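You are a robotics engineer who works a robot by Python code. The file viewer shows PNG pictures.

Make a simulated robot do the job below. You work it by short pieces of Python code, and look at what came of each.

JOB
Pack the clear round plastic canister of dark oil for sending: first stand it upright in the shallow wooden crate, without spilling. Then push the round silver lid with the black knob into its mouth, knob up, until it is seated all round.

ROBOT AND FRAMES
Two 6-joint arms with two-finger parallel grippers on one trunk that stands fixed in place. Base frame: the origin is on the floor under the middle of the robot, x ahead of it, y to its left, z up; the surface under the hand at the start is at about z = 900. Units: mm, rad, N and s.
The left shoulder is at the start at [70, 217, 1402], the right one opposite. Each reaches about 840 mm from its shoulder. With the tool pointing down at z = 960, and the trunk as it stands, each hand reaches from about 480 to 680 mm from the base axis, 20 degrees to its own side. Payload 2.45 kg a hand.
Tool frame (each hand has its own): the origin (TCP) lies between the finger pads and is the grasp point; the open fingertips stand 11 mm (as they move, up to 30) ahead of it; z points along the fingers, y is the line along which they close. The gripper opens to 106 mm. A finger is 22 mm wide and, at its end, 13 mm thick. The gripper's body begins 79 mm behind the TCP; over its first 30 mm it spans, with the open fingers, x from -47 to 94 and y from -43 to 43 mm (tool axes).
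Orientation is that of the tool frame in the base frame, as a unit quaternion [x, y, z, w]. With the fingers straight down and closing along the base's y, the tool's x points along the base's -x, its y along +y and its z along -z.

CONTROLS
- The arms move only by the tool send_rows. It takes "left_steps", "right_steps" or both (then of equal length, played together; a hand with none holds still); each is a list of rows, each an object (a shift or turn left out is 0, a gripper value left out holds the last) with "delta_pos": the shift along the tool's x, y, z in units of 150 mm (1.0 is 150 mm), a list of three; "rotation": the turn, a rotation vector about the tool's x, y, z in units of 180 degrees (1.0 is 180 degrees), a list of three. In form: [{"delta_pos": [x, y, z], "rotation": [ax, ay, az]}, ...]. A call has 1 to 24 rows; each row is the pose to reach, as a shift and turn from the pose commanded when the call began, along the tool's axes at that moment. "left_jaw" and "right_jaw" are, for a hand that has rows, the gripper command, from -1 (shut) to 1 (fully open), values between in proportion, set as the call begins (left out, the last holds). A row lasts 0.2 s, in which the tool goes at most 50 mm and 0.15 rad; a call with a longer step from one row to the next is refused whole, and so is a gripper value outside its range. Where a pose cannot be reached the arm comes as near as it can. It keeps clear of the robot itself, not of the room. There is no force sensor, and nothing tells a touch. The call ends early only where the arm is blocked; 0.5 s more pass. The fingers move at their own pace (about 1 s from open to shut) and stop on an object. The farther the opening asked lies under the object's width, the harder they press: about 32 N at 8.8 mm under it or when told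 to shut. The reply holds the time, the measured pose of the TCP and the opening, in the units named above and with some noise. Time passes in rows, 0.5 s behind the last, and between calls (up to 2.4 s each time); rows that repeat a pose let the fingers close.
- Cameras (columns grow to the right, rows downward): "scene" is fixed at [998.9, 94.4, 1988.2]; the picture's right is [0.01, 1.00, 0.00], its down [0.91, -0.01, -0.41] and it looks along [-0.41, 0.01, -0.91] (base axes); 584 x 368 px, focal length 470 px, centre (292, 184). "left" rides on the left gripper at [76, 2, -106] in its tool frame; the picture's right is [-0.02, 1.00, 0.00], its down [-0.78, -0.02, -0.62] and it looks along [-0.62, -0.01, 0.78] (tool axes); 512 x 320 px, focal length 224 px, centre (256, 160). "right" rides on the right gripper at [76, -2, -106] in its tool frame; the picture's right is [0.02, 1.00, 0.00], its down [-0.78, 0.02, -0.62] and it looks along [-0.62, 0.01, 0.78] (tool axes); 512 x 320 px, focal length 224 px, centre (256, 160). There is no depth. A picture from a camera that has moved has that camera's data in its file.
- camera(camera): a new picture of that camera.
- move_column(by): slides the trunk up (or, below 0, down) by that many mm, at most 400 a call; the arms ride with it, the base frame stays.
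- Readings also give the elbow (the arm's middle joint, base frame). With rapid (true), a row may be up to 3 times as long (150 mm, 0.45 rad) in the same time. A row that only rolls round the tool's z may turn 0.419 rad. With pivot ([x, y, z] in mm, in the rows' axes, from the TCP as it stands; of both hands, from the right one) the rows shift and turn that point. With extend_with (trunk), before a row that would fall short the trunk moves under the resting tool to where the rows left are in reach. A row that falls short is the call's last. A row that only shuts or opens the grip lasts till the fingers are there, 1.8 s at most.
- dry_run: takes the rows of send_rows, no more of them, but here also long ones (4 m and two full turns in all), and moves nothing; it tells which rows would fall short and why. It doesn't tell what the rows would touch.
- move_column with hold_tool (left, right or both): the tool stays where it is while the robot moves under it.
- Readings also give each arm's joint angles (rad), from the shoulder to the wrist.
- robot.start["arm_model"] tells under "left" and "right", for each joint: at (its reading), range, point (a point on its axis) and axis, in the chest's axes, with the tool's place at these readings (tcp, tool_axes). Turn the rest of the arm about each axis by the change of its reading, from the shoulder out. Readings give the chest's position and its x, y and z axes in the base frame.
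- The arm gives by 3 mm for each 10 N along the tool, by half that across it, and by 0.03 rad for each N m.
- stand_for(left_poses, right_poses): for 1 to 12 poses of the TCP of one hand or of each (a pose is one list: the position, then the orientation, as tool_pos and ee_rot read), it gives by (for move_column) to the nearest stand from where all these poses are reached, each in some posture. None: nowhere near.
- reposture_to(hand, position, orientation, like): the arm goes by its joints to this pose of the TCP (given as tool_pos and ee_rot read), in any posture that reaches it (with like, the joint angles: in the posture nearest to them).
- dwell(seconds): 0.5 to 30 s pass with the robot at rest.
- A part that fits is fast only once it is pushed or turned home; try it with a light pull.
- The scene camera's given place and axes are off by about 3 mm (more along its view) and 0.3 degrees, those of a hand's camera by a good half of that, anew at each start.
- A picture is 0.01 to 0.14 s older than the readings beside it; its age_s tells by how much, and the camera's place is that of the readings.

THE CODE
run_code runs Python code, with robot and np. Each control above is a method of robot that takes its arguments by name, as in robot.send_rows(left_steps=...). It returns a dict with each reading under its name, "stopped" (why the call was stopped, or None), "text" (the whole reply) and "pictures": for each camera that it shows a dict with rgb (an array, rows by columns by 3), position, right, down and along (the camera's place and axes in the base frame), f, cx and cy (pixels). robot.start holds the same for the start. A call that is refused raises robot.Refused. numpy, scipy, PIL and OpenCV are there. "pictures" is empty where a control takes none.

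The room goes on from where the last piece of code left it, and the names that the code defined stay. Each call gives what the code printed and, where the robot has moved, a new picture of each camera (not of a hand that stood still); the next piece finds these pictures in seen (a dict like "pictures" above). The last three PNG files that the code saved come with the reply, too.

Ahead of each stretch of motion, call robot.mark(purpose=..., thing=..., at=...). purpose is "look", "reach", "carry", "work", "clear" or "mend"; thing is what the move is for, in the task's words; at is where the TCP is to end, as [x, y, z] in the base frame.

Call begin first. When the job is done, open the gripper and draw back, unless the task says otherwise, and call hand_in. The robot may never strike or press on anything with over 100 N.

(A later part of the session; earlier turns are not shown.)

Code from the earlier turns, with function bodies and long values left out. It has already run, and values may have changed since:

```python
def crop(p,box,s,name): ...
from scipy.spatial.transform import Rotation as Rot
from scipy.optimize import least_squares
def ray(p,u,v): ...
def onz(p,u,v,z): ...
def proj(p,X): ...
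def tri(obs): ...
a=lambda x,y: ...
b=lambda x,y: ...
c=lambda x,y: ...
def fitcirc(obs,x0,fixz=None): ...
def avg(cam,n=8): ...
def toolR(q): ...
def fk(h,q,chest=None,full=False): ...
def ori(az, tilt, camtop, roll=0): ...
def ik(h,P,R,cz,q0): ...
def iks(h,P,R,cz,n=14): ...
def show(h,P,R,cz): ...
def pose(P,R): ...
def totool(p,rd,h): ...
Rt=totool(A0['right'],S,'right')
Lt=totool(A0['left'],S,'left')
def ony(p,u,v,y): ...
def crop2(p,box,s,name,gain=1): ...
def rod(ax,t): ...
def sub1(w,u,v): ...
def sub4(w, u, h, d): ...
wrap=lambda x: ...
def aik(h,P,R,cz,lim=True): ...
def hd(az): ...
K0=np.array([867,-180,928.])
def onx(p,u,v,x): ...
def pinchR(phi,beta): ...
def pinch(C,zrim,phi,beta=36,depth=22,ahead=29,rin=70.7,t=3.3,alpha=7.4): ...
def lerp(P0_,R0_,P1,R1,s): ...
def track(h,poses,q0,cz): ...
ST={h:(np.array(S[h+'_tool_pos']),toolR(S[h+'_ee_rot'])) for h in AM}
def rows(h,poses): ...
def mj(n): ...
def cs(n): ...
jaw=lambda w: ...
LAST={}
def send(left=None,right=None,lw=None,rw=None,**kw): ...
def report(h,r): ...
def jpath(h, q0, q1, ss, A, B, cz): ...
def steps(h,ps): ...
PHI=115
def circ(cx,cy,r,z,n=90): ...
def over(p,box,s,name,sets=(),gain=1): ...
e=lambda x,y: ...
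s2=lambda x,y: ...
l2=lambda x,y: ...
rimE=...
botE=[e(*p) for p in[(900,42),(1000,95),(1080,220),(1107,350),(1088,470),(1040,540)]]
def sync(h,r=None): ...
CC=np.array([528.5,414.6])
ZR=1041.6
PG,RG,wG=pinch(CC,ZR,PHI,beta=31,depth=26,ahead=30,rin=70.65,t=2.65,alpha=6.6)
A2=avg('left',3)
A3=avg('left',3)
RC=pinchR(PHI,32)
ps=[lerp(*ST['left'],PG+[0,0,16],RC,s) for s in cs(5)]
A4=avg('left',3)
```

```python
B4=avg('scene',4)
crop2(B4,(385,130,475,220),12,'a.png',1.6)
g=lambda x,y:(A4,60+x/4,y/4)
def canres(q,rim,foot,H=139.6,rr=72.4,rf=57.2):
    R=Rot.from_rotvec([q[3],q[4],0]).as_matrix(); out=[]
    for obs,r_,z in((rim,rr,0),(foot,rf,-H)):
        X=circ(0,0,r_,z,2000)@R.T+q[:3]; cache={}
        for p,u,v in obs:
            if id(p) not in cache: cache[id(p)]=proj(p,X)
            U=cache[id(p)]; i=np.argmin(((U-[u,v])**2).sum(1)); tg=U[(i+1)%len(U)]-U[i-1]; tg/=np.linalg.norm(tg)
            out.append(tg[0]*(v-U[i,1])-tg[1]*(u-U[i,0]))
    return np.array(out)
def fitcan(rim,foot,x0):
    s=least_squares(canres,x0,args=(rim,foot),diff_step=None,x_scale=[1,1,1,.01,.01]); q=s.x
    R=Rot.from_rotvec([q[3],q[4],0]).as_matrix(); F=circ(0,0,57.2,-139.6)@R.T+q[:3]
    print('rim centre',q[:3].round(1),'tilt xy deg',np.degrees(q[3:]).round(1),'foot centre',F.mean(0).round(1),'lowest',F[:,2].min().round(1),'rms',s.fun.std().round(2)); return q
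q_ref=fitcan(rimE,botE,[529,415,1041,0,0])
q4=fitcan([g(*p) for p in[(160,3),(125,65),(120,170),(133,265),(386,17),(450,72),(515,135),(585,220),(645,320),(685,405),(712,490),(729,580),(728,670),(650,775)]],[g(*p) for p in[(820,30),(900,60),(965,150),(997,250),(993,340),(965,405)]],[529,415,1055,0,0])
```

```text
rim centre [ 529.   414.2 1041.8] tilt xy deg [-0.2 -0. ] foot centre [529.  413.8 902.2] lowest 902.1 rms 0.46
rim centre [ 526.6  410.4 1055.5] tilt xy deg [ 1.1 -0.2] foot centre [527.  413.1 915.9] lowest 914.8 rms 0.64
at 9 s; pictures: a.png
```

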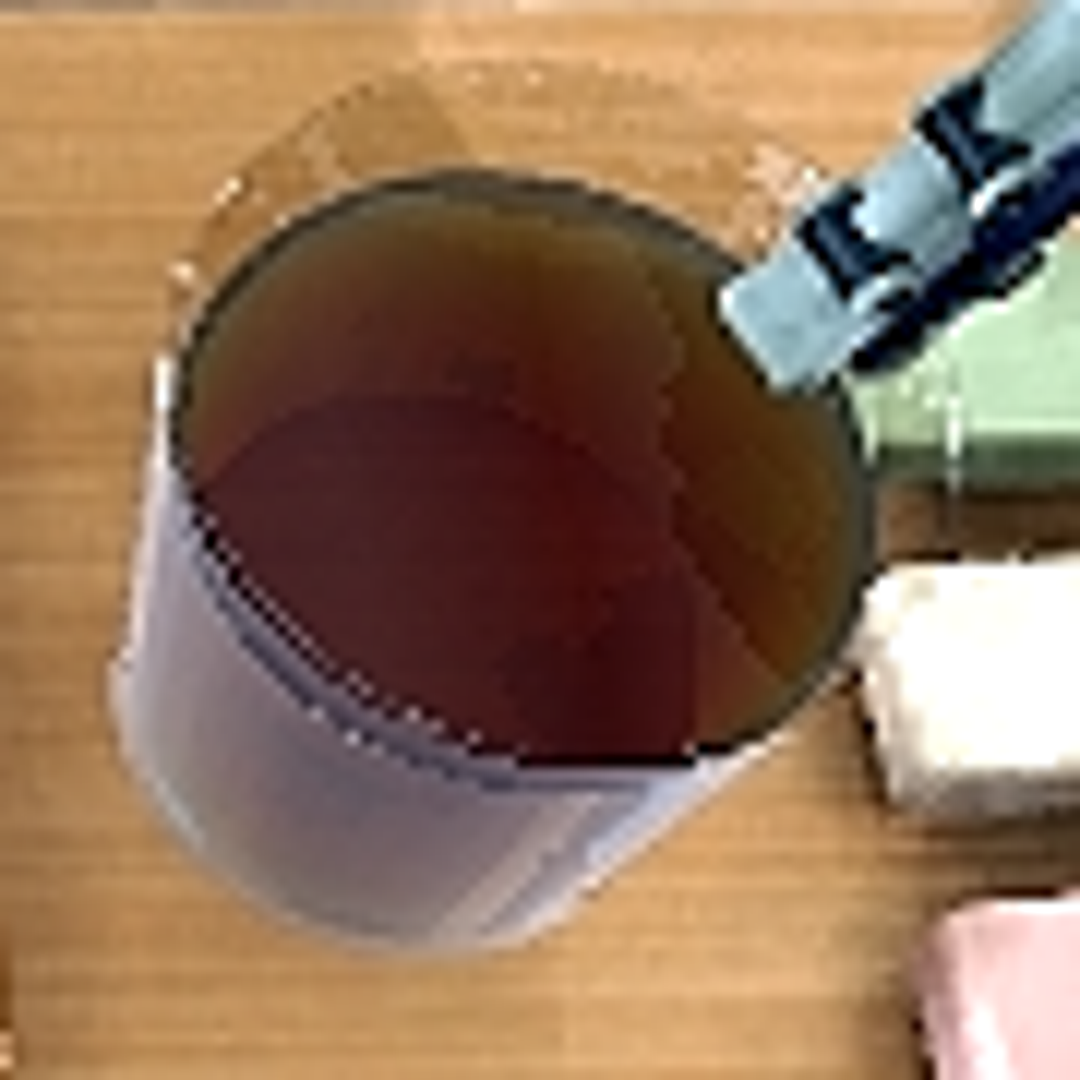

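```python
for t in(20,24):
  for x in(570,590,610):
    for cz in(1190,1250,1320,1400):
      best=[]
      for az in range(60,121,5):
        R=ori(az,t,1);ms=[]
        for z in(1072,1110):
            s=aik('right',np.array([x,183,z])-20*R[:,2],R,cz); ms.append(max(s,key=lambda x:x[1]) if s else (None,-1))
        if min(m[1] for m in ms)>0: best.append((round(min(m[1] for m in ms),3),az,ms[0][0].round(2).tolist()))
      best.sort(reverse=True); print(t,x,cz,best[:1],[b_[1] for b_ in sorted(best,key=lambda b_:b_[1])])
for t in(20,24):
  for cz in(1150,1190,1220,1250):
    R=ori(20,t,1); print('lid',t,cz,[(q.round(2).tolist(),round(m,2)) for q,m in aik('right',K0-20*R[:,2],R,cz)])
```

```text
20 570 1190 [(np.float64(0.06), 110, [1.15, -0.34, 0.0, 0.64, 1.11, -1.72, 1.78])] [100, 105, 110]
20 570 1250 [(np.float64(0.064), 110, [1.11, -0.33, 0.0, 0.53, 1.08, -1.66, 1.64])] [100, 105, 110]
20 570 1320 [(np.float64(0.063), 105, [0.95, -0.32, 0.0, 0.6, 1.04, -1.57, 1.58])] [95, 100, 105]
20 570 1400 [(np.float64(0.077), 100, [0.91, -0.3, 0.0, 0.42, 1.06, -1.4, 1.4])] [90, 95, 100]
20 590 1190 [(np.float64(0.07), 105, [1.15, -0.33, 0.0, 0.65, 1.09, -1.65, 1.8])] [95, 100, 105]
20 590 1250 [(np.float64(0.075), 105, [1.11, -0.32, 0.0, 0.54, 1.08, -1.59, 1.67])] [95, 100, 105]
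20 590 1320 [(np.float64(0.071), 100, [0.95, -0.32, 0.0, 0.6, 1.04, -1.49, 1.61])] [90, 95, 100]
20 590 1400 [(np.float64(0.081), 95, [0.91, -0.3, 0.0, 0.42, 1.07, -1.32, 1.43])] [85, 90, 95]
20 610 1190 [(np.float64(0.078), 100, [1.15, -0.32, 0.0, 0.65, 1.08, -1.57, 1.83])] [90, 95, 100]
20 610 1250 [(np.float64(0.082), 100, [1.11, -0.31, 0.0, 0.55, 1.07, -1.52, 1.7])] [90, 95, 100]
20 610 1320 [(np.float64(0.075), 95, [0.95, -0.31, 0.0, 0.6, 1.04, -1.41, 1.64])] [85, 90, 95]
20 610 1400 [(np.float64(0.083), 90, [0.92, -0.3, 0.0, 0.41, 1.09, -1.24, 1.45])] [80, 85, 90]
24 570 1190 [(np.float64(0.049), 110, [1.17, -0.35, 0.0, 0.65, 1.04, -1.74, 1.8])] [100, 105, 110]
24 570 1250 [(np.float64(0.052), 110, [1.11, -0.34, 0.0, 0.58, 1.01, -1.68, 1.67])] [100, 105, 110]
24 570 1320 [(np.float64(0.048), 105, [0.94, -0.34, 0.0, 0.65, 0.95, -1.59, 1.62])] [95, 100, 105]
24 570 1400 [(np.float64(0.059), 100, [0.87, -0.32, 0.0, 0.53, 0.96, -1.42, 1.49])] [90, 95, 100]
24 590 1190 [(np.float64(0.06), 105, [1.17, -0.34, 0.0, 0.65, 1.03, -1.67, 1.83])] [95, 100, 105]
24 590 1250 [(np.float64(0.062), 105, [1.11, -0.33, 0.0, 0.57, 1.01, -1.61, 1.7])] [95, 100, 105]
24 590 1320 [(np.float64(0.056), 100, [0.95, -0.33, 0.0, 0.65, 0.95, -1.51, 1.66])] [90, 95, 100]
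24 590 1400 [(np.float64(0.065), 95, [0.88, -0.32, 0.0, 0.53, 0.97, -1.34, 1.52])] [85, 90, 95]
24 610 1190 [(np.float64(0.068), 100, [1.18, -0.33, 0.0, 0.65, 1.01, -1.59, 1.86])] [90, 95, 100]
24 610 1250 [(np.float64(0.07), 100, [1.12, -0.33, 0.0, 0.57, 1.0, -1.54, 1.74])] [90, 95, 100]
24 610 1320 [(np.float64(0.061), 95, [0.95, -0.33, 0.0, 0.64, 0.95, -1.43, 1.69])] [85, 90, 95]
24 610 1400 [(np.float64(0.067), 90, [0.89, -0.32, 0.0, 0.51, 0.98, -1.26, 1.55])] [80, 85, 90]
lid 20 1150 [([0.98, 0.07, 0.0, 0.68, -2.38, 0.59, -0.78], np.float64(0.37)), ([0.98, 0.07, 0.0, 0.68, 0.76, -0.59, 2.36], np.float64(0.47))]
lid 20 1190 [([1.01, 0.07, 0.0, 0.5, -2.2, 0.49, -0.99], np.float64(0.47)), ([1.01, 0.07, 0.0, 0.5, 0.94, -0.49, 2.15], np.float64(0.47))]
lid 20 1220 []
lid 20 1250 []
lid 24 1150 [([1.02, 0.06, 0.0, 0.65, -2.48, 0.65, -0.7], np.float64(0.31)), ([1.02, 0.06, 0.0, 0.65, 0.66, -0.65, 2.45], np.float64(0.47))]
lid 24 1190 [([1.05, 0.06, 0.0, 0.48, -2.34, 0.54, -0.86], np.float64(0.42)), ([1.05, 0.06, 0.0, 0.48, 0.8, -0.54, 2.28], np.float64(0.45))]
lid 24 1220 []
lid 24 1250 []
at 9 s; pictures: none, as the robot has not moved
```

```python
def ease(t,t0,t1):
    s=np.clip((t-t0)/(t1-t0),0,1); return s-np.sin(2*np.pi*s)/(2*np.pi)*0.6 if False else (1-np.cos(np.pi*s))/2
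Pa,Ra=ST['left']; RC=pinchR(PHI,33)
D=np.array([600-527,183-411.5,0.])
ps=[]
for i in range(1,25):
    t=i*.2
    P=Pa+D*ease(t,1.2,4.2)+np.array([0,0,1.])*(78*ease(t,0,1.8)-62*ease(t,3.2,4.8))
    ps.append((P,lerp(Pa,Ra,Pa,RC,ease(t,0,1.8))[1]))
print([((p[0]-Pa)+[527,413,915]).round().tolist() for p in ps],steps('left',ps))
d=robot.dry_run(left_steps=rows('left',ps)); print(d['text'])
if d['text'].startswith('every'):
    robot.mark(purpose='carry',thing='canister of dark oil',at=(ps[-1][0]-[0,0,24]).round().tolist())
    r=send(left=ps)
    A5=avg('left',3);B5=avg('scene',4)
    crop2(A5,(60,0,400,220),4,'a.png',1.3); crop2(B5,(280,120,420,270),7,'b.png',1.4)
```

```text
[[527.0, 413.0, 917.0], [527.0, 413.0, 924.0], [527.0, 413.0, 934.0], [527.0, 413.0, 947.0], [527.0, 413.0, 961.0], [527.0, 413.0, 974.0], [528.0, 411.0, 984.0], [530.0, 403.0, 991.0], [534.0, 391.0, 993.0], [539.0, 375.0, 993.0], [545.0, 356.0, 993.0], [552.0, 334.0, 993.0], [560.0, 311.0, 993.0], [567.0, 287.0, 993.0], [575.0, 263.0, 993.0], [582.0, 242.0, 993.0], [588.0, 222.0, 991.0], [593.0, 206.0, 984.0], [597.0, 194.0, 974.0], [599.0, 187.0, 962.0], [600.0, 184.0, 950.0], [600.0, 184.0, 940.0], [600.0, 184.0, 933.0], [600.0, 184.0, 931.0]] (np.float64(25.074034071883084), 0.003030732440375999)
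every row is in reach
left at [ 570.2  253.7 1066.8] err [ 1.5 -2.8 -2.2] rot err(base,deg) [-0.16 -0.3   0.15] w 18.3 q [0.391, 0.435, 0.0, 1.529, 0.949, -1.644, 0.531]
t 13.9 stopped None chest [7.4, 1.7, 1403.6]
at 14 s; pictures: scene, left, a.png, b.png
```

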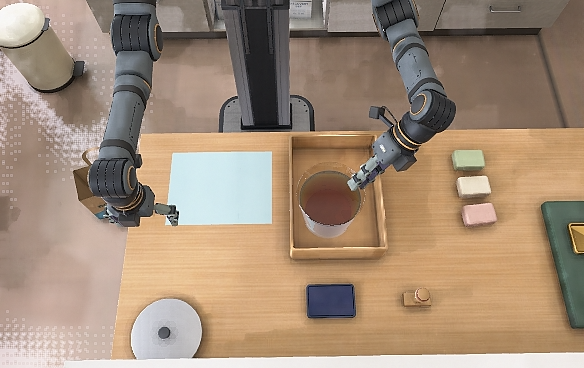

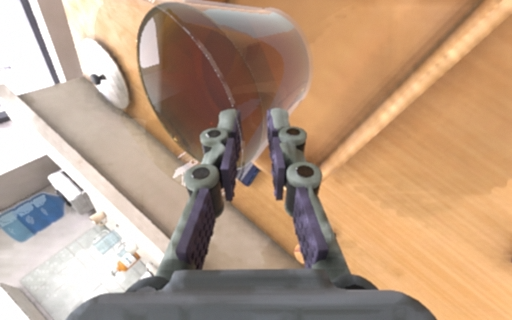

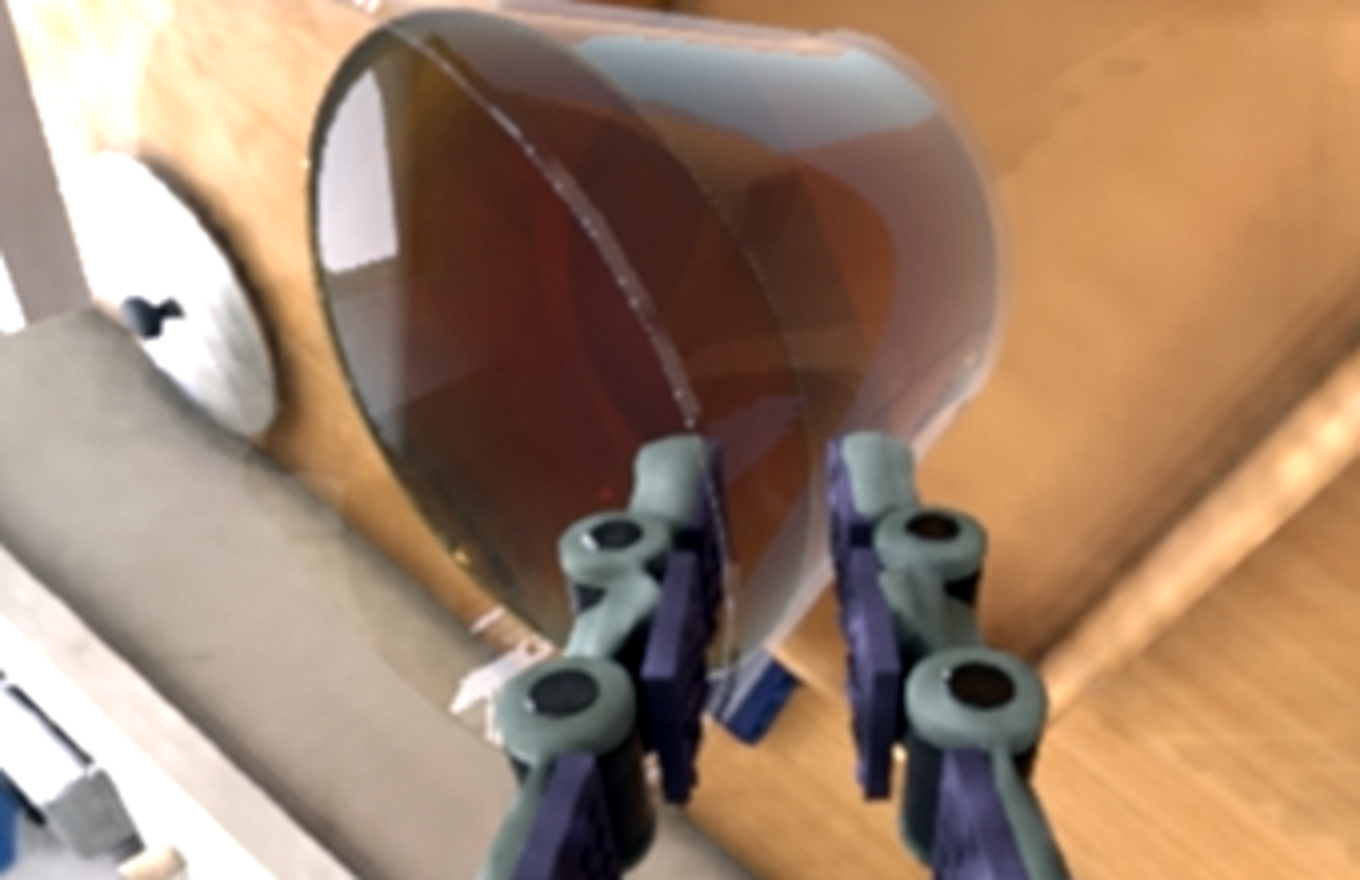

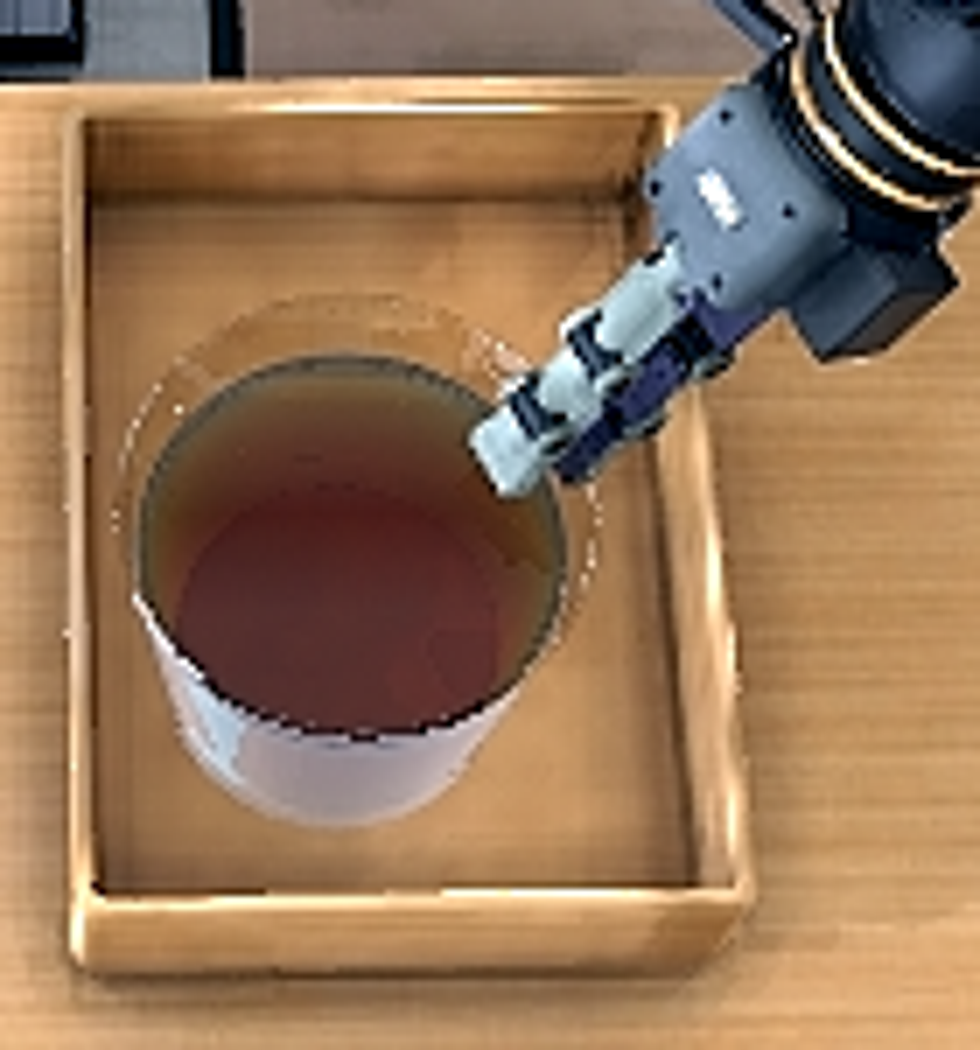

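```python
Pa,Ra=ST['left']
ps=[(Pa-[0,0,22*s],Ra) for s in cs(6)]
r=send(left=ps)
A6=avg('left',3);B6=avg('scene',4)
crop2(A6,(60,0,400,220),4,'a.png',1.3); crop2(B6,(280,120,420,270),7,'b.png',1.4)
```

```text
left at [ 569.9  253.8 1046.9] err [ 1.2 -2.7 -0.1] rot err(base,deg) [0.14 0.02 0.19] w 17.6 q [0.374, 0.415, 0.0, 1.492, 0.927, -1.611, 0.496]
t 15.7 stopped None chest [7.3, 1.6, 1403.7]
at 16 s; pictures: scene, left, a.png, b.png
```

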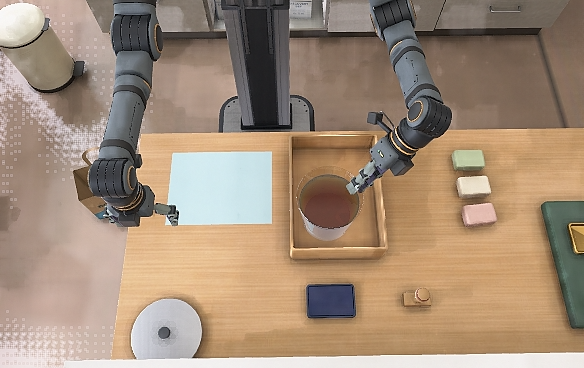

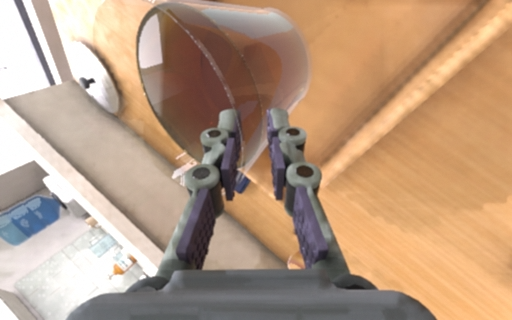

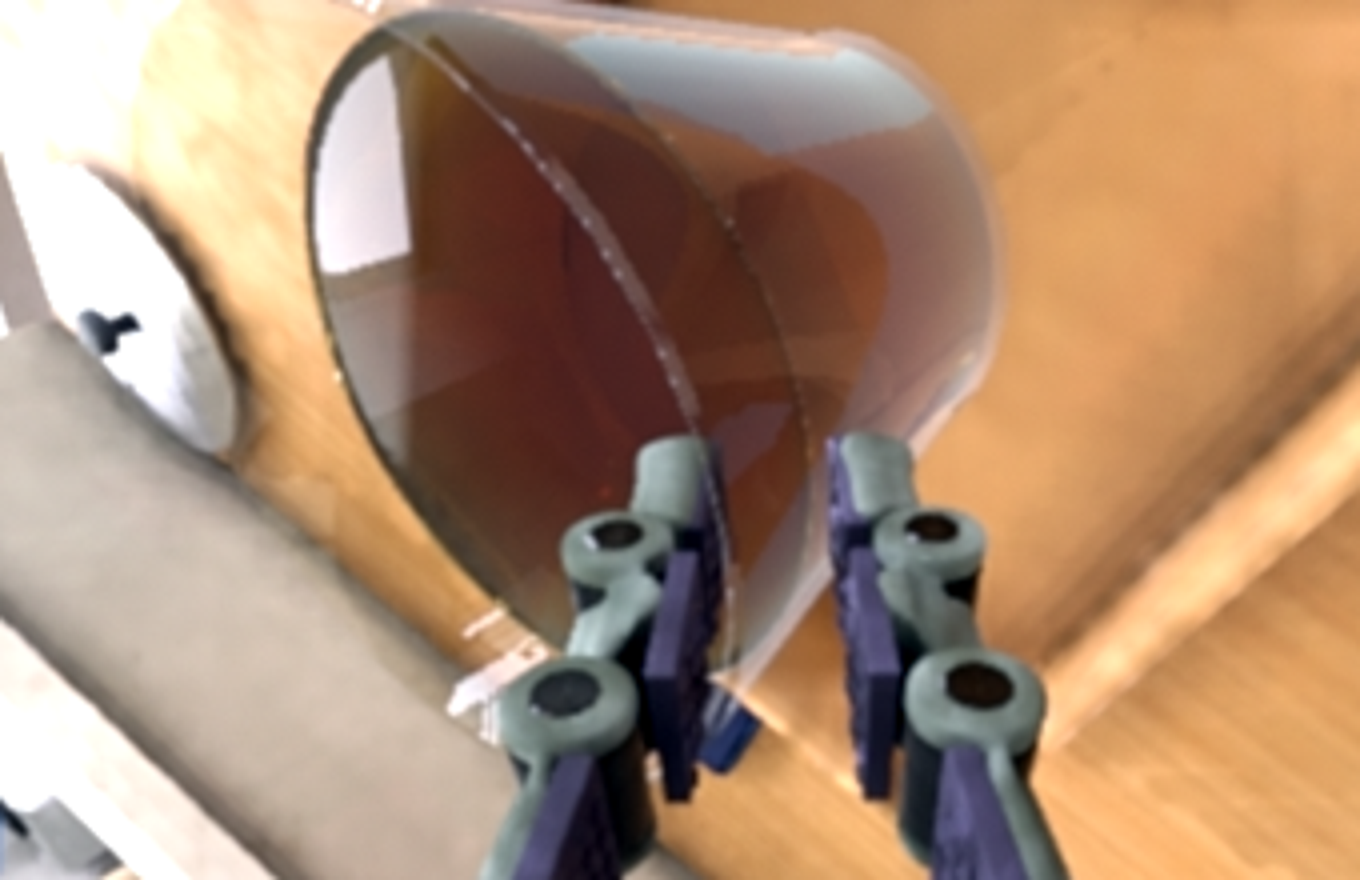

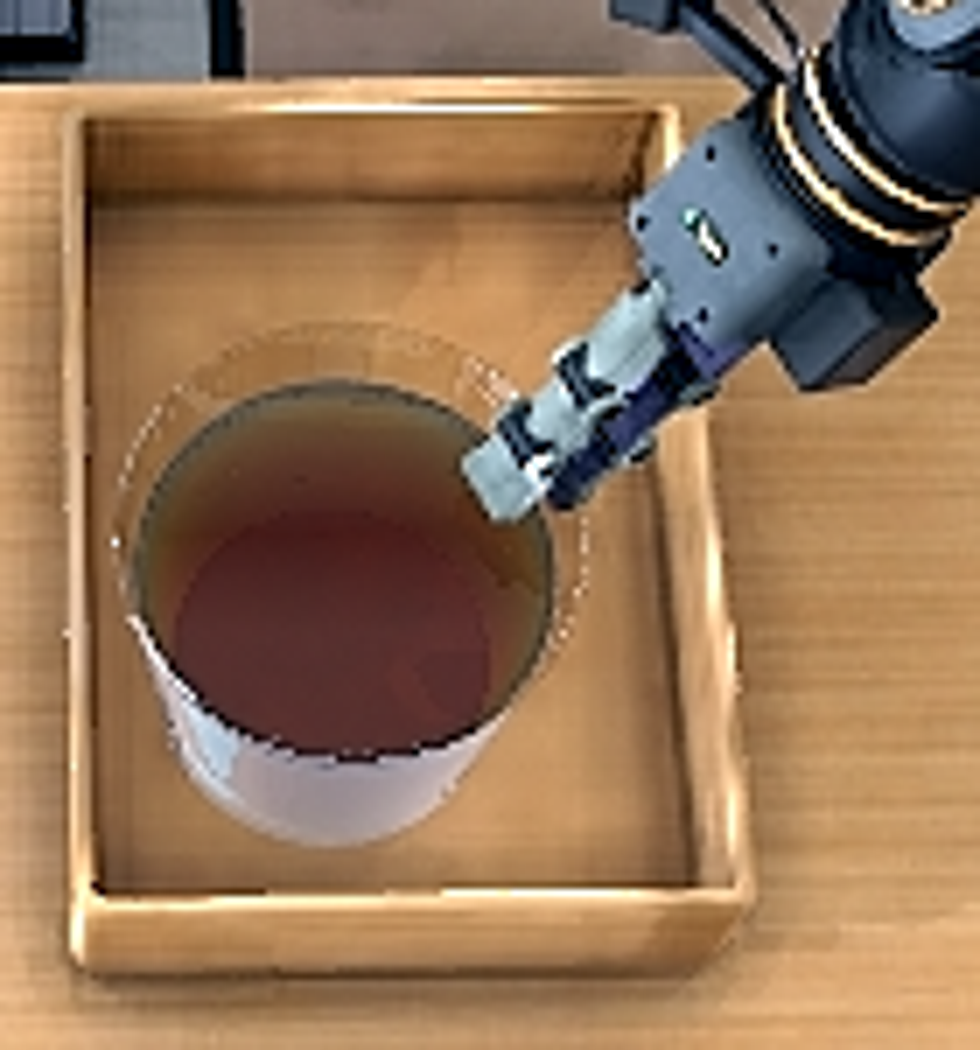

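```python
CM=np.array([601,181,1050.])
qL=np.array(LAST['left_joint angles'])
def campose(h,P,R):
    t=Lt if h=='left' else Rt
    p=dict(t); p['position']=P+R@t['position']
    for k in('right','down','along'): p[k]=R@t[k]
    return p
for phi in(105,115,125,135):
  for beta in(45,55,65):
    R=pinchR(phi,beta); P=CM-165*R[:,2]+25*R[:,0]
    o=[]
    for cz in(1403,1330,1260,1190):
        s=aik('left',P,R,cz)
        o.append(min(s,key=lambda x:np.abs(x[0]-qL).sum()) if s else None)
    print(phi,beta,P.round(),[None if x is None else round(x[1],2) for x in o],None if o[0] is None else o[0][0].round(2),None if o[-1] is None else (o[-1][0].round(2),fk('left',o[-1][0],[5.5,1,1190],True)[2][3].round()),proj(campose('left',P,R),CM).round())
```

```text
105 45 [ 547.  287. 1167.] [np.float64(0.28), np.float64(0.18), np.float64(0.06), None] [ 0.48  0.67  0.    1.5   1.43 -1.72  0.44] None [[256.  88.]]
105 55 [ 542.  305. 1145.] [np.float64(0.4), np.float64(0.34), np.float64(0.25), np.float64(0.13)] [ 0.39  0.74  0.    1.38  1.64 -1.61  0.28] (array([ 0.83,  0.79,  0.  ,  1.44,  1.72, -1.87,  0.69]), array([ 245.,  427., 1070.])) [[256.  88.]]
105 65 [ 538.  319. 1120.] [np.float64(0.42), np.float64(0.41), np.float64(0.38), np.float64(0.31)] [ 0.36  0.73  0.    1.21  1.81 -1.59  0.09] (array([ 0.65,  0.89,  0.  ,  1.42,  1.95, -1.7 ,  0.55]), array([ 208.,  448., 1060.])) [[256.  88.]]
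115 45 [ 529.  276. 1167.] [np.float64(0.51), np.float64(0.4), np.float64(0.25), np.float64(0.08)] [ 0.29  0.8   0.    1.73  1.49 -1.5   0.67] (array([ 0.87,  0.75,  0.  ,  1.67,  1.54, -1.93,  1.01]), array([ 257.,  418., 1071.])) [[256.  88.]]
115 55 [ 521.  293. 1145.] [np.float64(0.72), np.float64(0.7), np.float64(0.61), np.float64(0.43)] [ 0.14  0.91  0.    1.65  1.77 -1.29  0.46] (array([ 0.61,  1.01,  0.  ,  1.71,  1.85, -1.57,  0.87]), array([ 186.,  468., 1077.])) [[256.  88.]]
115 65 [ 515.  306. 1120.] [np.float64(0.79), np.float64(0.72), np.float64(0.6), np.float64(0.6)] [ 0.05  0.91  0.    1.53  2.   -1.22  0.2 ] (array([ 0.28,  1.28,  0.  ,  1.72,  2.26, -1.22,  0.57]), array([ 123.,  502., 1118.])) [[256.  88.]]
125 45 [ 514.  262. 1167.] [np.float64(0.59), np.float64(0.55), np.float64(0.47), np.float64(0.22)] [ 0.12  0.94  0.    1.93  1.48 -1.26  0.92] (array([ 0.76,  0.85,  0.  ,  1.88,  1.55, -1.78,  1.23]), array([ 228.,  440., 1069.])) [[256.  88.]]
125 55 [ 503.  277. 1145.] [np.float64(0.62), None, None, None] [-0.14  1.17  0.    1.89  1.88 -0.87  0.62] None [[256.  88.]]
125 65 [ 495.  289. 1120.] [np.float64(0.63), None, None, None] [-0.27  1.16  0.    1.79  2.23 -0.76  0.21] None [[256.  88.]]
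135 45 [ 501.  246. 1167.] [np.float64(0.41), np.float64(0.37), np.float64(0.39), np.float64(0.31)] [-0.01  1.05  0.    2.1   1.36 -1.07  1.22] (array([ 0.7 ,  0.91,  0.  ,  2.05,  1.48, -1.7 ,  1.48]), array([ 211.,  451., 1070.])) [[256.  88.]]
135 55 [ 488.  259. 1145.] [None, None, None, None] None None [[256.  88.]]
135 65 [ 478.  269. 1120.] [None, None, None, None] None None [[256.  88.]]
at 16 s; pictures: none, as the robot has not moved
```

```python
def trap(n,k):
    v=np.minimum(np.minimum(np.arange(1,n+1),np.arange(n,0,-1)),k+.5).astype(float); return np.cumsum(v)/v.sum()
qR=np.array(LAST['right_joint angles']); sync('right')
AZ,TL=18,22
RK=ori(AZ,TL,1); preR=(np.array([752,-218,1000.]),RK)
for cz in(1403,1330,1260,1190): print(cz,[(q.round(2).tolist(),round(m,2)) for q,m in aik('right',*preR,cz)])
q1=min(aik('right',*preR,1403.7),key=lambda x:abs(x[0][5]+.5))[0]
psR=jpath('right',qR,q1,trap(24,2),ST['right'],preR,1403.7)
print([p[0].round().tolist() for p in psR],steps('right',psR))
psR2=[lerp(*ST['right'],*preR,s) for s in trap(24,2)]
tr=track('right',psR2,qR,1403.7); print(steps('right',psR2),[None if x is None else x[0].round(2).tolist() for x in tr][::3])
```

```text
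1403 [([0.54, 0.12, 0.0, 0.85, -2.03, 0.43, -1.12], np.float64(0.52)), ([0.54, 0.12, 0.0, 0.85, 1.12, -0.43, 2.02], np.float64(0.52))]
1330 [([0.5, 0.14, 0.0, 1.15, -2.37, 0.59, -0.71], np.float64(0.37)), ([0.5, 0.14, 0.0, 1.15, 0.77, -0.59, 2.43], np.float64(0.54))]
1260 [([0.52, 0.16, 0.0, 1.33, -2.51, 0.75, -0.51], np.float64(0.21)), ([0.52, 0.16, 0.0, 1.33, 0.63, -0.75, 2.63], np.float64(0.37))]
1190 [([0.59, 0.17, 0.0, 1.44, -2.58, 0.91, -0.39], np.float64(0.05)), ([0.59, 0.17, 0.0, 1.44, 0.56, -0.91, 2.75], np.float64(0.25))]
[[645.0, -212.0, 1022.0], [650.0, -206.0, 1016.0], [657.0, -199.0, 1010.0], [664.0, -193.0, 1005.0], [670.0, -186.0, 1000.0], [677.0, -180.0, 997.0], [683.0, -174.0, 994.0], [689.0, -169.0, 992.0], [695.0, -165.0, 991.0], [701.0, -162.0, 990.0], [707.0, -159.0, 990.0], [713.0, -158.0, 990.0], [718.0, -157.0, 991.0], [723.0, -158.0, 992.0], [728.0, -160.0, 993.0], [733.0, -163.0, 995.0], [737.0, -167.0, 996.0], [741.0, -172.0, 998.0], [744.0, -179.0, 999.0], [747.0, -186.0, 1000.0], [749.0, -195.0, 1000.0], [751.0, -205.0, 1000.0], [752.0, -213.0, 1000.0], [752.0, -218.0, 1000.0]] (np.float64(11.574174535951911), 0.14550614035293527)
(np.float64(5.031400523797268), 0.1285977757427397) [[0.9, 0.01, 0.0, 0.77, 0.03, -1.67, 0.04], [1.0, 0.08, 0.0, 0.54, 0.27, -1.56, 0.27], [1.11, 0.15, 0.0, 0.28, 0.51, -1.4, 0.45], None, [0.92, 0.23, 0.0, 0.45, 0.98, -1.2, 0.92], [0.76, 0.23, 0.0, 0.63, 1.15, -1.03, 1.21], [0.63, 0.21, 0.0, 0.76, 1.23, -0.8, 1.5], [0.56, 0.15, 0.0, 0.84, 1.19, -0.54, 1.84]]
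at 16 s; pictures: none, as the robot has not moved
```

```python
Pa,Ra=ST['left']
RW=pinchR(112,55); PW=CM-170*RW[:,2]+25*RW[:,0]
psL=[]
for i in range(1,25):
    t=i*.2
    s=ease(t,.6,3.6); mid=Pa-60*Ra[:,2]
    P=(1-s)**2*Pa+2*s*(1-s)*mid+s*s*PW-np.array([0,0,1.5])*(1-s)
    psL.append((P,lerp(Pa,Ra,Pa,RW,ease(t,1.2,3.6))[1]))
print(PW,steps('left',psL))
d=robot.dry_run(left_steps=rows('left',psL),right_steps=rows('right',psR)); print(d['text'])
if d['text'].startswith('every'):
    robot.mark(purpose='clear',thing='canister of dark oil',at=PW.round().tolist())
    r=send(left=psL[:6],lw=106)
    robot.mark(purpose='reach',thing='silver lid with the black knob',at=preR[0].round().tolist())
    rest=psL[6:]+[psL[-1]]*6
    print(steps('left',rest))
    r=send(left=rest,right=psR,rw=56)
```

```text
[ 525.65424498  300.75060865 1147.50799418] (np.float64(12.463065751323569), 0.05014391399133305)
every row is in reach
left at [ 565.9  259.9 1053. ] err [-0.  -2.1 -2.3] rot err(base,deg) [ 0.18 -0.04 -0.05] w 105.8 q [0.379, 0.44, 0.0, 1.494, 0.949, -1.62, 0.496]
t 18.2 stopped None chest [6.1, 0.3, 1405.8]
(np.float64(12.463065751323569), 0.05014391399133305)
left at [ 526.6  298.6 1146.5] err [ 0.9 -2.2 -1. ] rot err(base,deg) [ 0.15 -0.02  0.13] w 105.8 q [0.195, 0.876, 0.0, 1.595, 1.751, -1.372, 0.412]
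right at [ 750.3 -218.5 1001.7] err [-1.7 -0.5  1.7] rot err(base,deg) [ 0.15 -0.35 -0.03] w 56.6 q [0.517, 0.124, 0.0, 0.899, 1.093, -0.44, 2.054]
t 24.2 stopped None chest [4.3, 1.7, 1405.2]
at 24 s; pictures: scene, right, left
```

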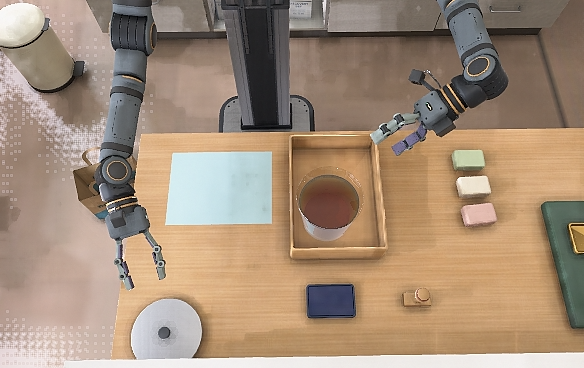

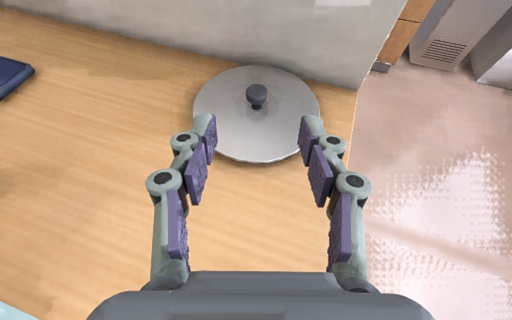

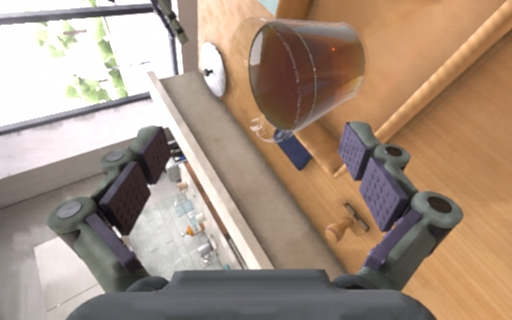

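```python
R7=avg('right',5);L7=avg('left',5);B7=avg('scene',5)
crop2(R7,(180,50,335,175),8,'a.png',1.3)
crop2(L7,(190,0,380,160),7,'b.png',1.5)
crop2(B7,(110,120,400,368),4,'c.png',1.3)
```

```text
at 24 s; pictures: a.png, b.png, c.png
```

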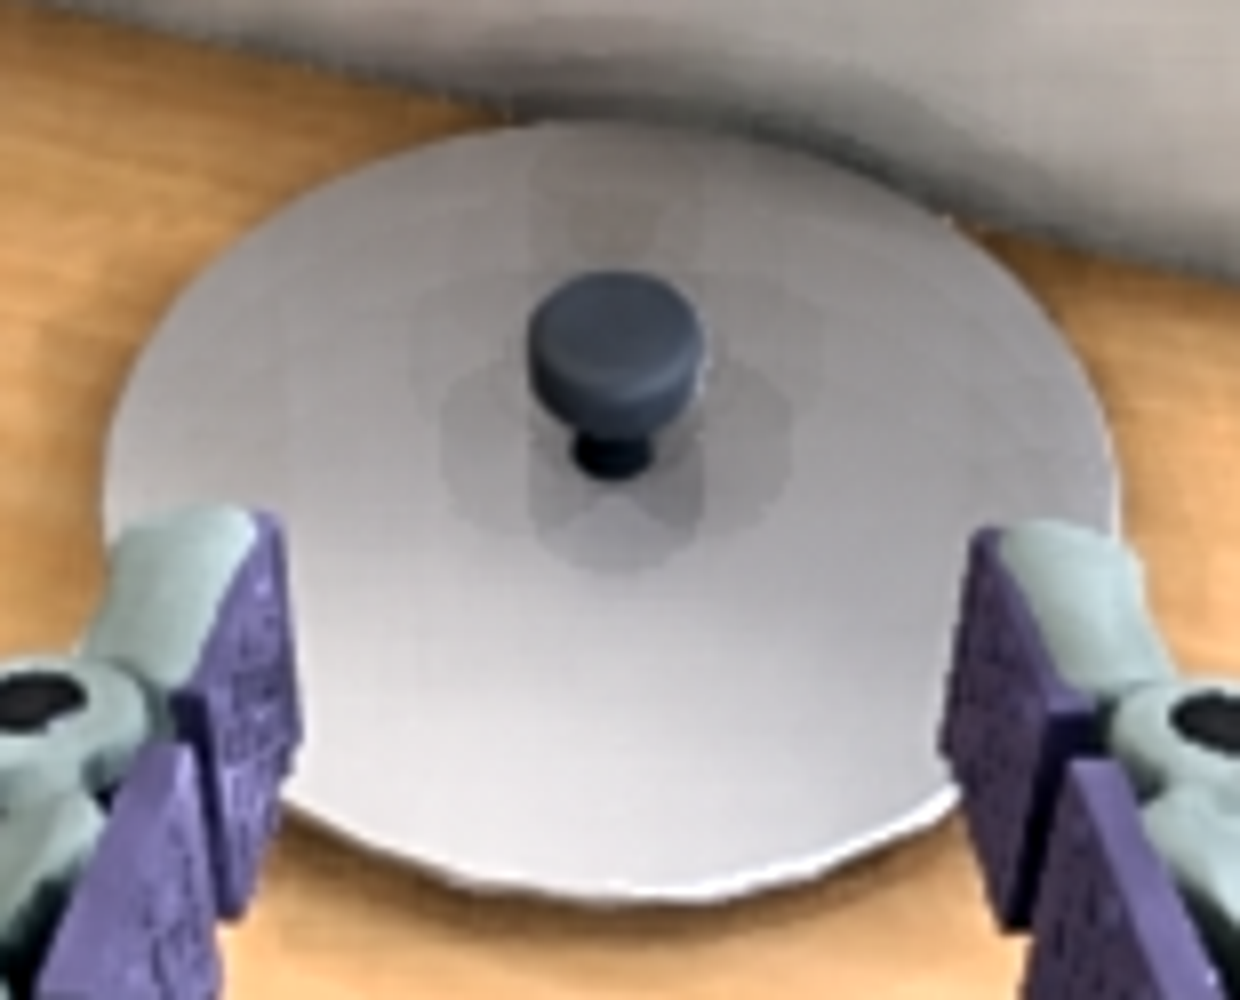

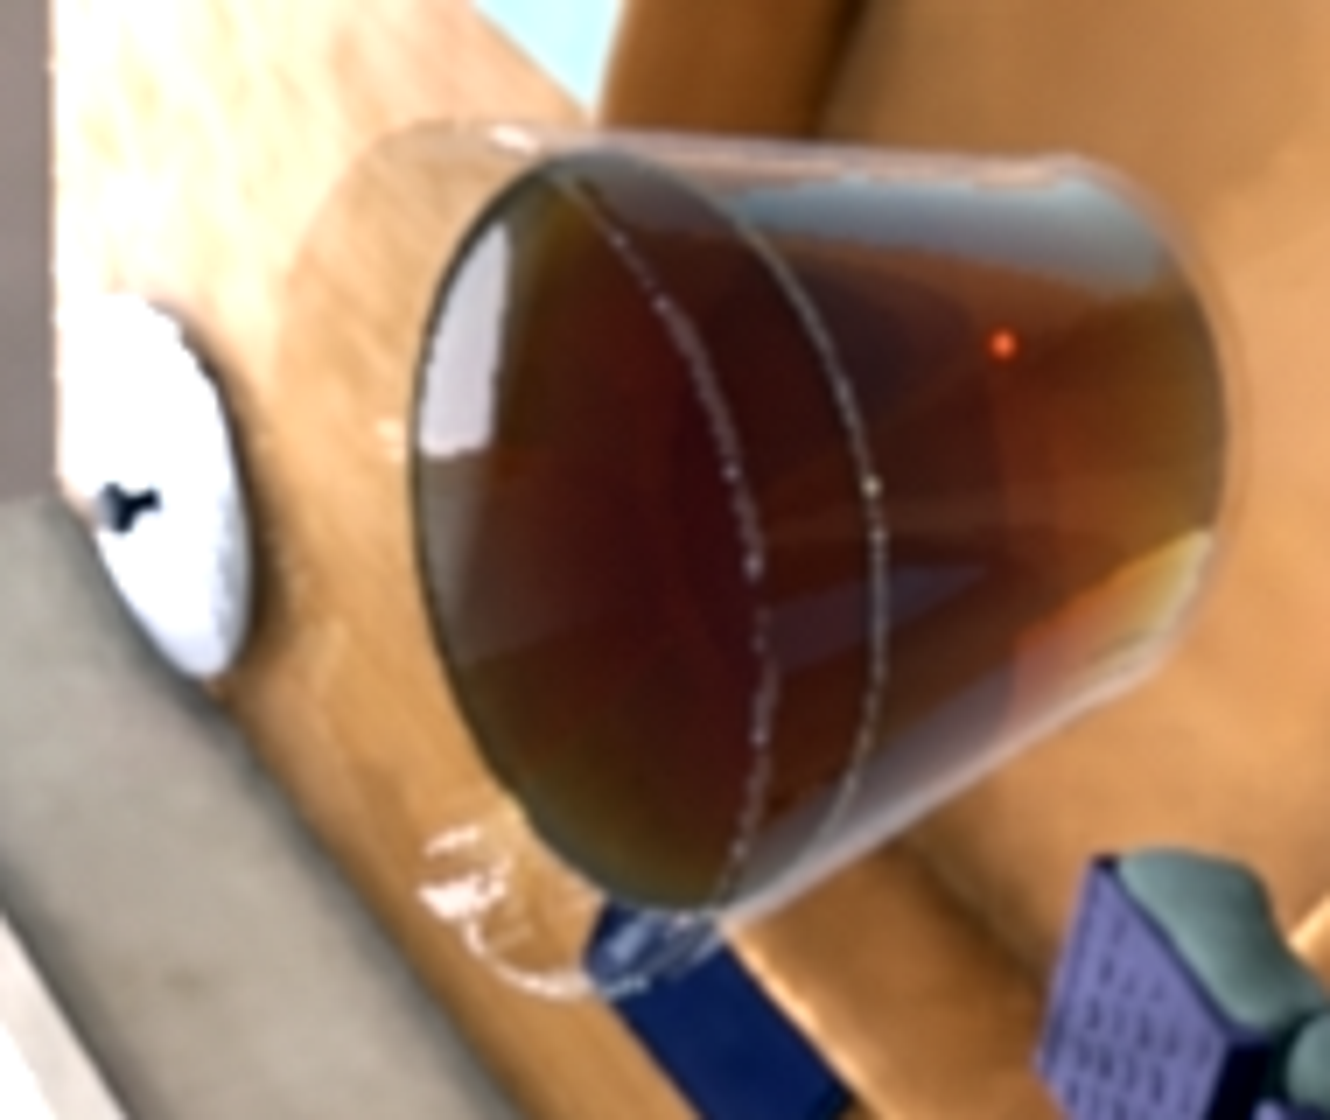

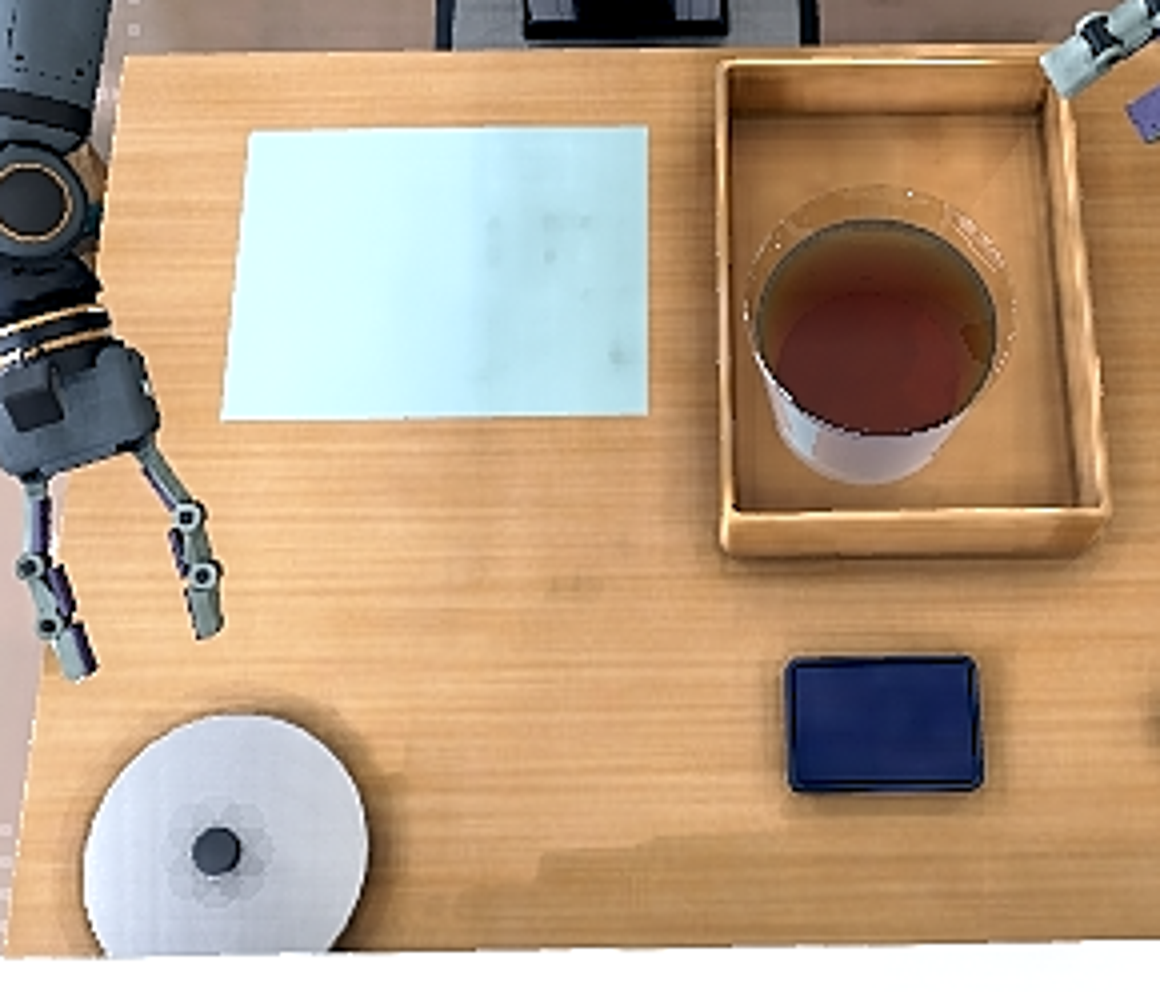

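```python
k=lambda x,y:(R7,180+x/8,50+y/8)
m=lambda x,y:(L7,190+x/7,y/7)
s4=lambda x,y:(B7,110+x/4,120+y/4)
lidR=[k(*p) for p in[(600,118),(400,152),(230,250),(120,420),(103,500),(300,808),(450,872),(620,896),(800,866),(940,800),(1120,510),(1080,375),(945,222),(780,142)]]
lidR0=[c(195,420),c(873,400),c(545,198),c(300,262),c(780,255),c(300,562),c(760,545)]
lidS=[s4(*p) for p in[(84,875),(110,790),(170,735),(250,714),(330,752),(368,845),(345,930),(100,945)]]
print('lid R+R0',fitcirc(lidR+lidR0,[866,-180,77,910])); print('lid R+S',fitcirc(lidR+lidS,[866,-180,77,910]));print('all',fitcirc(lidR+lidS+lidR0,[866,-180,77,910]))
print('knob top',tri([k(616,330),s4(216,851)]),tri([k(616,330),c(540,528)]),tri([k(616,330),m(105,512),s4(216,851)]))
print('stem base',tri([k(612,450),c(533,440)]))
for n,p in dict(top_far=(616,270),top_near=(616,385),head_bot_near=(614,436),stem_near=(612,480)).items():
    o,d=ray(*k(*p)); 
    print(n,[ (rr,round((o+d*((np.array([866.5,-180])-o[:2])@d[:2]/np.linalg.norm(d[:2])+rr)/np.linalg.norm(d[:2]))[2],1)) for rr in(-11,-5,0,10)])
o=R7['position'];X=np.array([866.5,-180,930]);print('head dia',(704-528)/8/R7['f']*((X-o)@R7['along']))
rimM=[m(*p) for p in[(450,118),(350,175),(282,310),(510,135),(570,185),(618,238),(662,305),(732,470),(755,565),(767,680),(758,740),(738,852),(640,985),(560,993),(480,950),(440,895)]]
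rimS7=[s4(*p) for p in[(880,183),(800,208),(752,265),(746,318),(960,205),(1005,265),(1016,320),(995,380),(870,435),(820,422),(920,428)]]
print('mouth L',fitcirc(rimM,[600,181,72.4,1050]));print('mouth L+S',fitcirc(rimM+rimS7,[600,181,72.4,1050]));print('mouth S',fitcirc(rimS7,[600,181,72.4],1048))
```

```text
lid R+R0 (array([ 868.5, -181.5,   77.8,  905.3]), array([ 0.2, -0.3, -1. , -1.4, -0.6,  0.1,  0.5,  0.9,  0.5,  0.2,  0.8,
       -0.1,  0.1,  0.5, -1.4,  2.3, -1. , -1.6,  0.4, -0.4,  0.8]))
lid R+S (array([ 869.7, -181.9,   78.3,  903.7]), array([ 0.5,  0.2, -0.4, -0.8, -0. ,  0.1,  0.3,  0.5, -0.1, -0.5,  0.3,
       -0.4,  0.1,  0.6, -0.3, -0. , -0.2,  0.4, -0. ,  0.1,  0.1, -0.3]))
all (array([ 869.2, -181.3,   78. ,  904.5]), array([ 0.2, -0.3, -1. , -1.4, -0.6,  0.2,  0.6,  1. ,  0.5,  0.2,  0.8,
       -0.1,  0.1,  0.4, -0. ,  0.1, -0.2,  0.3, -0.2,  0. ,  0.2,  0.1,
       -1.4,  2.2, -1.1, -1.7,  0.3, -0.3,  0.8]))
knob top (array([ 868.9, -181.4,  929.3]), [array([-0.5,  0.1]), array([-0.2,  0.1])]) (array([ 870.4, -179.9,  929.4]), [array([-1.3, -1.2]), array([-1.1, -0.7])]) (array([ 869.3, -181. ,  933.4]), [array([-0.6, -3. ]), array([ 0.7, -0.8]), array([-0.5,  0. ])])
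stem base (array([ 867.4, -180.5,  908.3]), [array([-1.4, -1.2]), array([-1.2, -0.7])])
top_far [(-11, np.float64(951.6)), (-5, np.float64(946.3)), (0, np.float64(941.9)), (10, np.float64(933.1))]
top_near [(-11, np.float64(931.5)), (-5, np.float64(925.6)), (0, np.float64(920.6)), (10, np.float64(910.7))]
head_bot_near [(-11, np.float64(921.6)), (-5, np.float64(915.3)), (0, np.float64(910.1)), (10, np.float64(899.6))]
stem_near [(-11, np.float64(912.5)), (-5, np.float64(905.9)), (0, np.float64(900.4)), (10, np.float64(889.4))]
head dia 25.030983370585595
mouth L (array([1813. , -960.8,  560. ,  -19.5]), array([ 1.2, -0.5,  0.3,  0.8, -0.6, -0.8, -0.8, -0.3,  0.1,  0.5, -0.4,
        0. ,  0.9,  0.9,  0.1, -2.3]))
mouth L+S (array([ 603.2,  182.2,   72.8, 1047.3]), array([ 1. , -0.7,  0.1,  0.7, -0.7, -0.8, -0.8, -0.4, -0. ,  0.4, -0.6,
       -0.2,  0.5,  0.5, -0.2, -2.6,  0.7, -0.1,  0.3,  0.1,  1.6,  0.3,
        0.5,  0.5,  0.6,  0.9, -0.2]))
mouth S (array([603.1, 182.5,  73.9]), array([ 0.1, -0.5, -0.1, -0.2,  0.9, -0.4, -0.2, -0.1,  0.3,  0.6, -0.5]))
at 24 s; pictures: none, as the robot has not moved
```

```python
KN=np.array([869,-181.3,925.5]); GK=KN-16*RK[:,2]
MO=np.array([603.2,182.2,1047.3])
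def clear(h,q,cz):
    pts=fk(h,q,[5,1,cz],True)[2]; Sh,E,Wr=pts[1],pts[3],pts[5]; best=1e9;bc=1e9
    for A_,B_ in((Sh,E),(E,Wr)):
        for s in np.linspace(0,1,15):
            X=A_+(B_-A_)*s
            best=min(best,np.linalg.norm([max(348-X[0],0),max(-290-X[1],0),max(X[2]-896,0)]))
            bc=min(bc,np.linalg.norm([max(400-X[0],0),max(94-X[1],0,X[1]-315),max(X[2]-968,0)]))
    return round(best),round(bc),E.round()
for cz in(1195,1180):
  print(cz)
  for n,h,P,R in(('pre','right',*preR),('grasp','right',GK,RK),('watch','left',PW,RW))+tuple(('can%d'%az,'right',MO+[0,0,23]-16*ori(az,TL,1)[:,2],ori(az,TL,1)) for az in(90,95,100,105)):
    s=[x for x in aik(h,P,R,cz) if x[0][5]<0]
    print(' ',n,[(q.round(2).tolist(),round(mg,2),clear(h,q,cz)) for q,mg in s])
print(robot.stand_for(right_poses=[pose(GK,RK)])['text'])
```

```text
1195
  pre [([0.59, 0.17, 0.0, 1.43, 0.56, -0.9, 2.75], np.float64(0.25), (99, 370, array([ 257., -268.,  967.])))]
  grasp [([1.09, 0.05, 0.0, 0.36, 0.92, -0.43, 2.15], np.float64(0.32), (117, 344, array([ 347., -232., 1083.])))]
  watch [([0.66, 0.95, 0.0, 1.64, 1.83, -1.66, 0.81], np.float64(0.34), (234, 253, array([ 200.,  458., 1077.])))]
  can90 [([0.91, -0.39, 0.0, 1.07, 0.88, -1.55, 2.04], np.float64(0.01), (159, 210, array([ 306., -103., 1050.])))]
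  can95 [([1.0, -0.36, 0.0, 0.92, 0.95, -1.58, 1.96], np.float64(0.04), (175, 221, array([ 320., -111., 1069.])))]
  can100 [([1.11, -0.34, 0.0, 0.73, 1.02, -1.6, 1.86], np.float64(0.06), (201, 227, array([ 335., -118., 1096.])))]
  can105 [([1.29, -0.32, 0.0, 0.4, 1.1, -1.59, 1.71], np.float64(0.08), (249, 225, array([ 350., -124., 1145.])))]
1180
  pre [([0.61, 0.17, 0.0, 1.45, 0.55, -0.93, 2.77], np.float64(0.23), (89, 370, array([ 262., -269.,  956.])))]
  grasp [([1.05, 0.05, 0.0, 0.48, 0.8, -0.49, 2.29], np.float64(0.44), (117, 339, array([ 343., -233., 1057.])))]
  watch [([0.71, 0.93, 0.0, 1.62, 1.81, -1.7, 0.83], np.float64(0.3), (219, 244, array([ 209.,  455., 1066.])))]
  can90 [([0.93, -0.39, 0.0, 1.07, 0.88, -1.57, 2.07], np.float64(0.01), (150, 207, array([ 309., -103., 1040.])))]
  can95 [([1.02, -0.37, 0.0, 0.92, 0.96, -1.59, 1.99], np.float64(0.04), (166, 218, array([ 323., -111., 1060.])))]
  can100 [([1.13, -0.34, 0.0, 0.74, 1.03, -1.61, 1.89], np.float64(0.06), (191, 226, array([ 336., -117., 1087.])))]
  can105 [([1.3, -0.32, 0.0, 0.42, 1.1, -1.6, 1.74], np.float64(0.08), (237, 225, array([ 351., -123., 1133.])))]
by: None
at 24 s; pictures: scene
```

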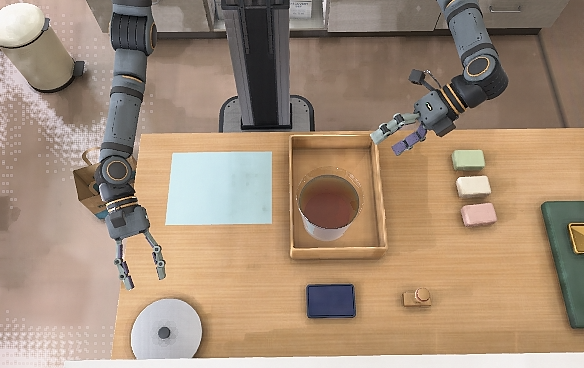

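```python
for az,t,back in((18,22,0),(18,22,15),(18,22,30),(18,22,60),(5,22,0),(10,15,0),(18,22,100)):
    R=ori(az,t,1);P=KN-16*R[:,2]-back*hd(az)
    print(az,t,back,robot.stand_for(right_poses=[pose(P,R)])['text'])
R=ori(100,22,1); print('can',robot.stand_for(right_poses=[pose(MO+[0,0,23]-16*R[:,2],R)])['text'])
sync('right')
print(robot.dry_run(right_steps=rows('right',[(GK,RK)]))['text'])
```

```text
18 22 0 by: None
18 22 15 by: -400.0
18 22 30 by: -400.0
18 22 60 by: -400.0
5 22 0 by: -300.0
10 15 0 by: -400.0
18 22 100 by: -400.0
can by: None
right hand would fall short: row 1 (row 1: the arm is stretched; short by 89.0 mm and 0.0 rad; the last pose is in reach with the trunk moved by -200.0 mm; with extend_with the robot looks for a place from which the rows are in reach)
at 24 s; pictures: scene
```

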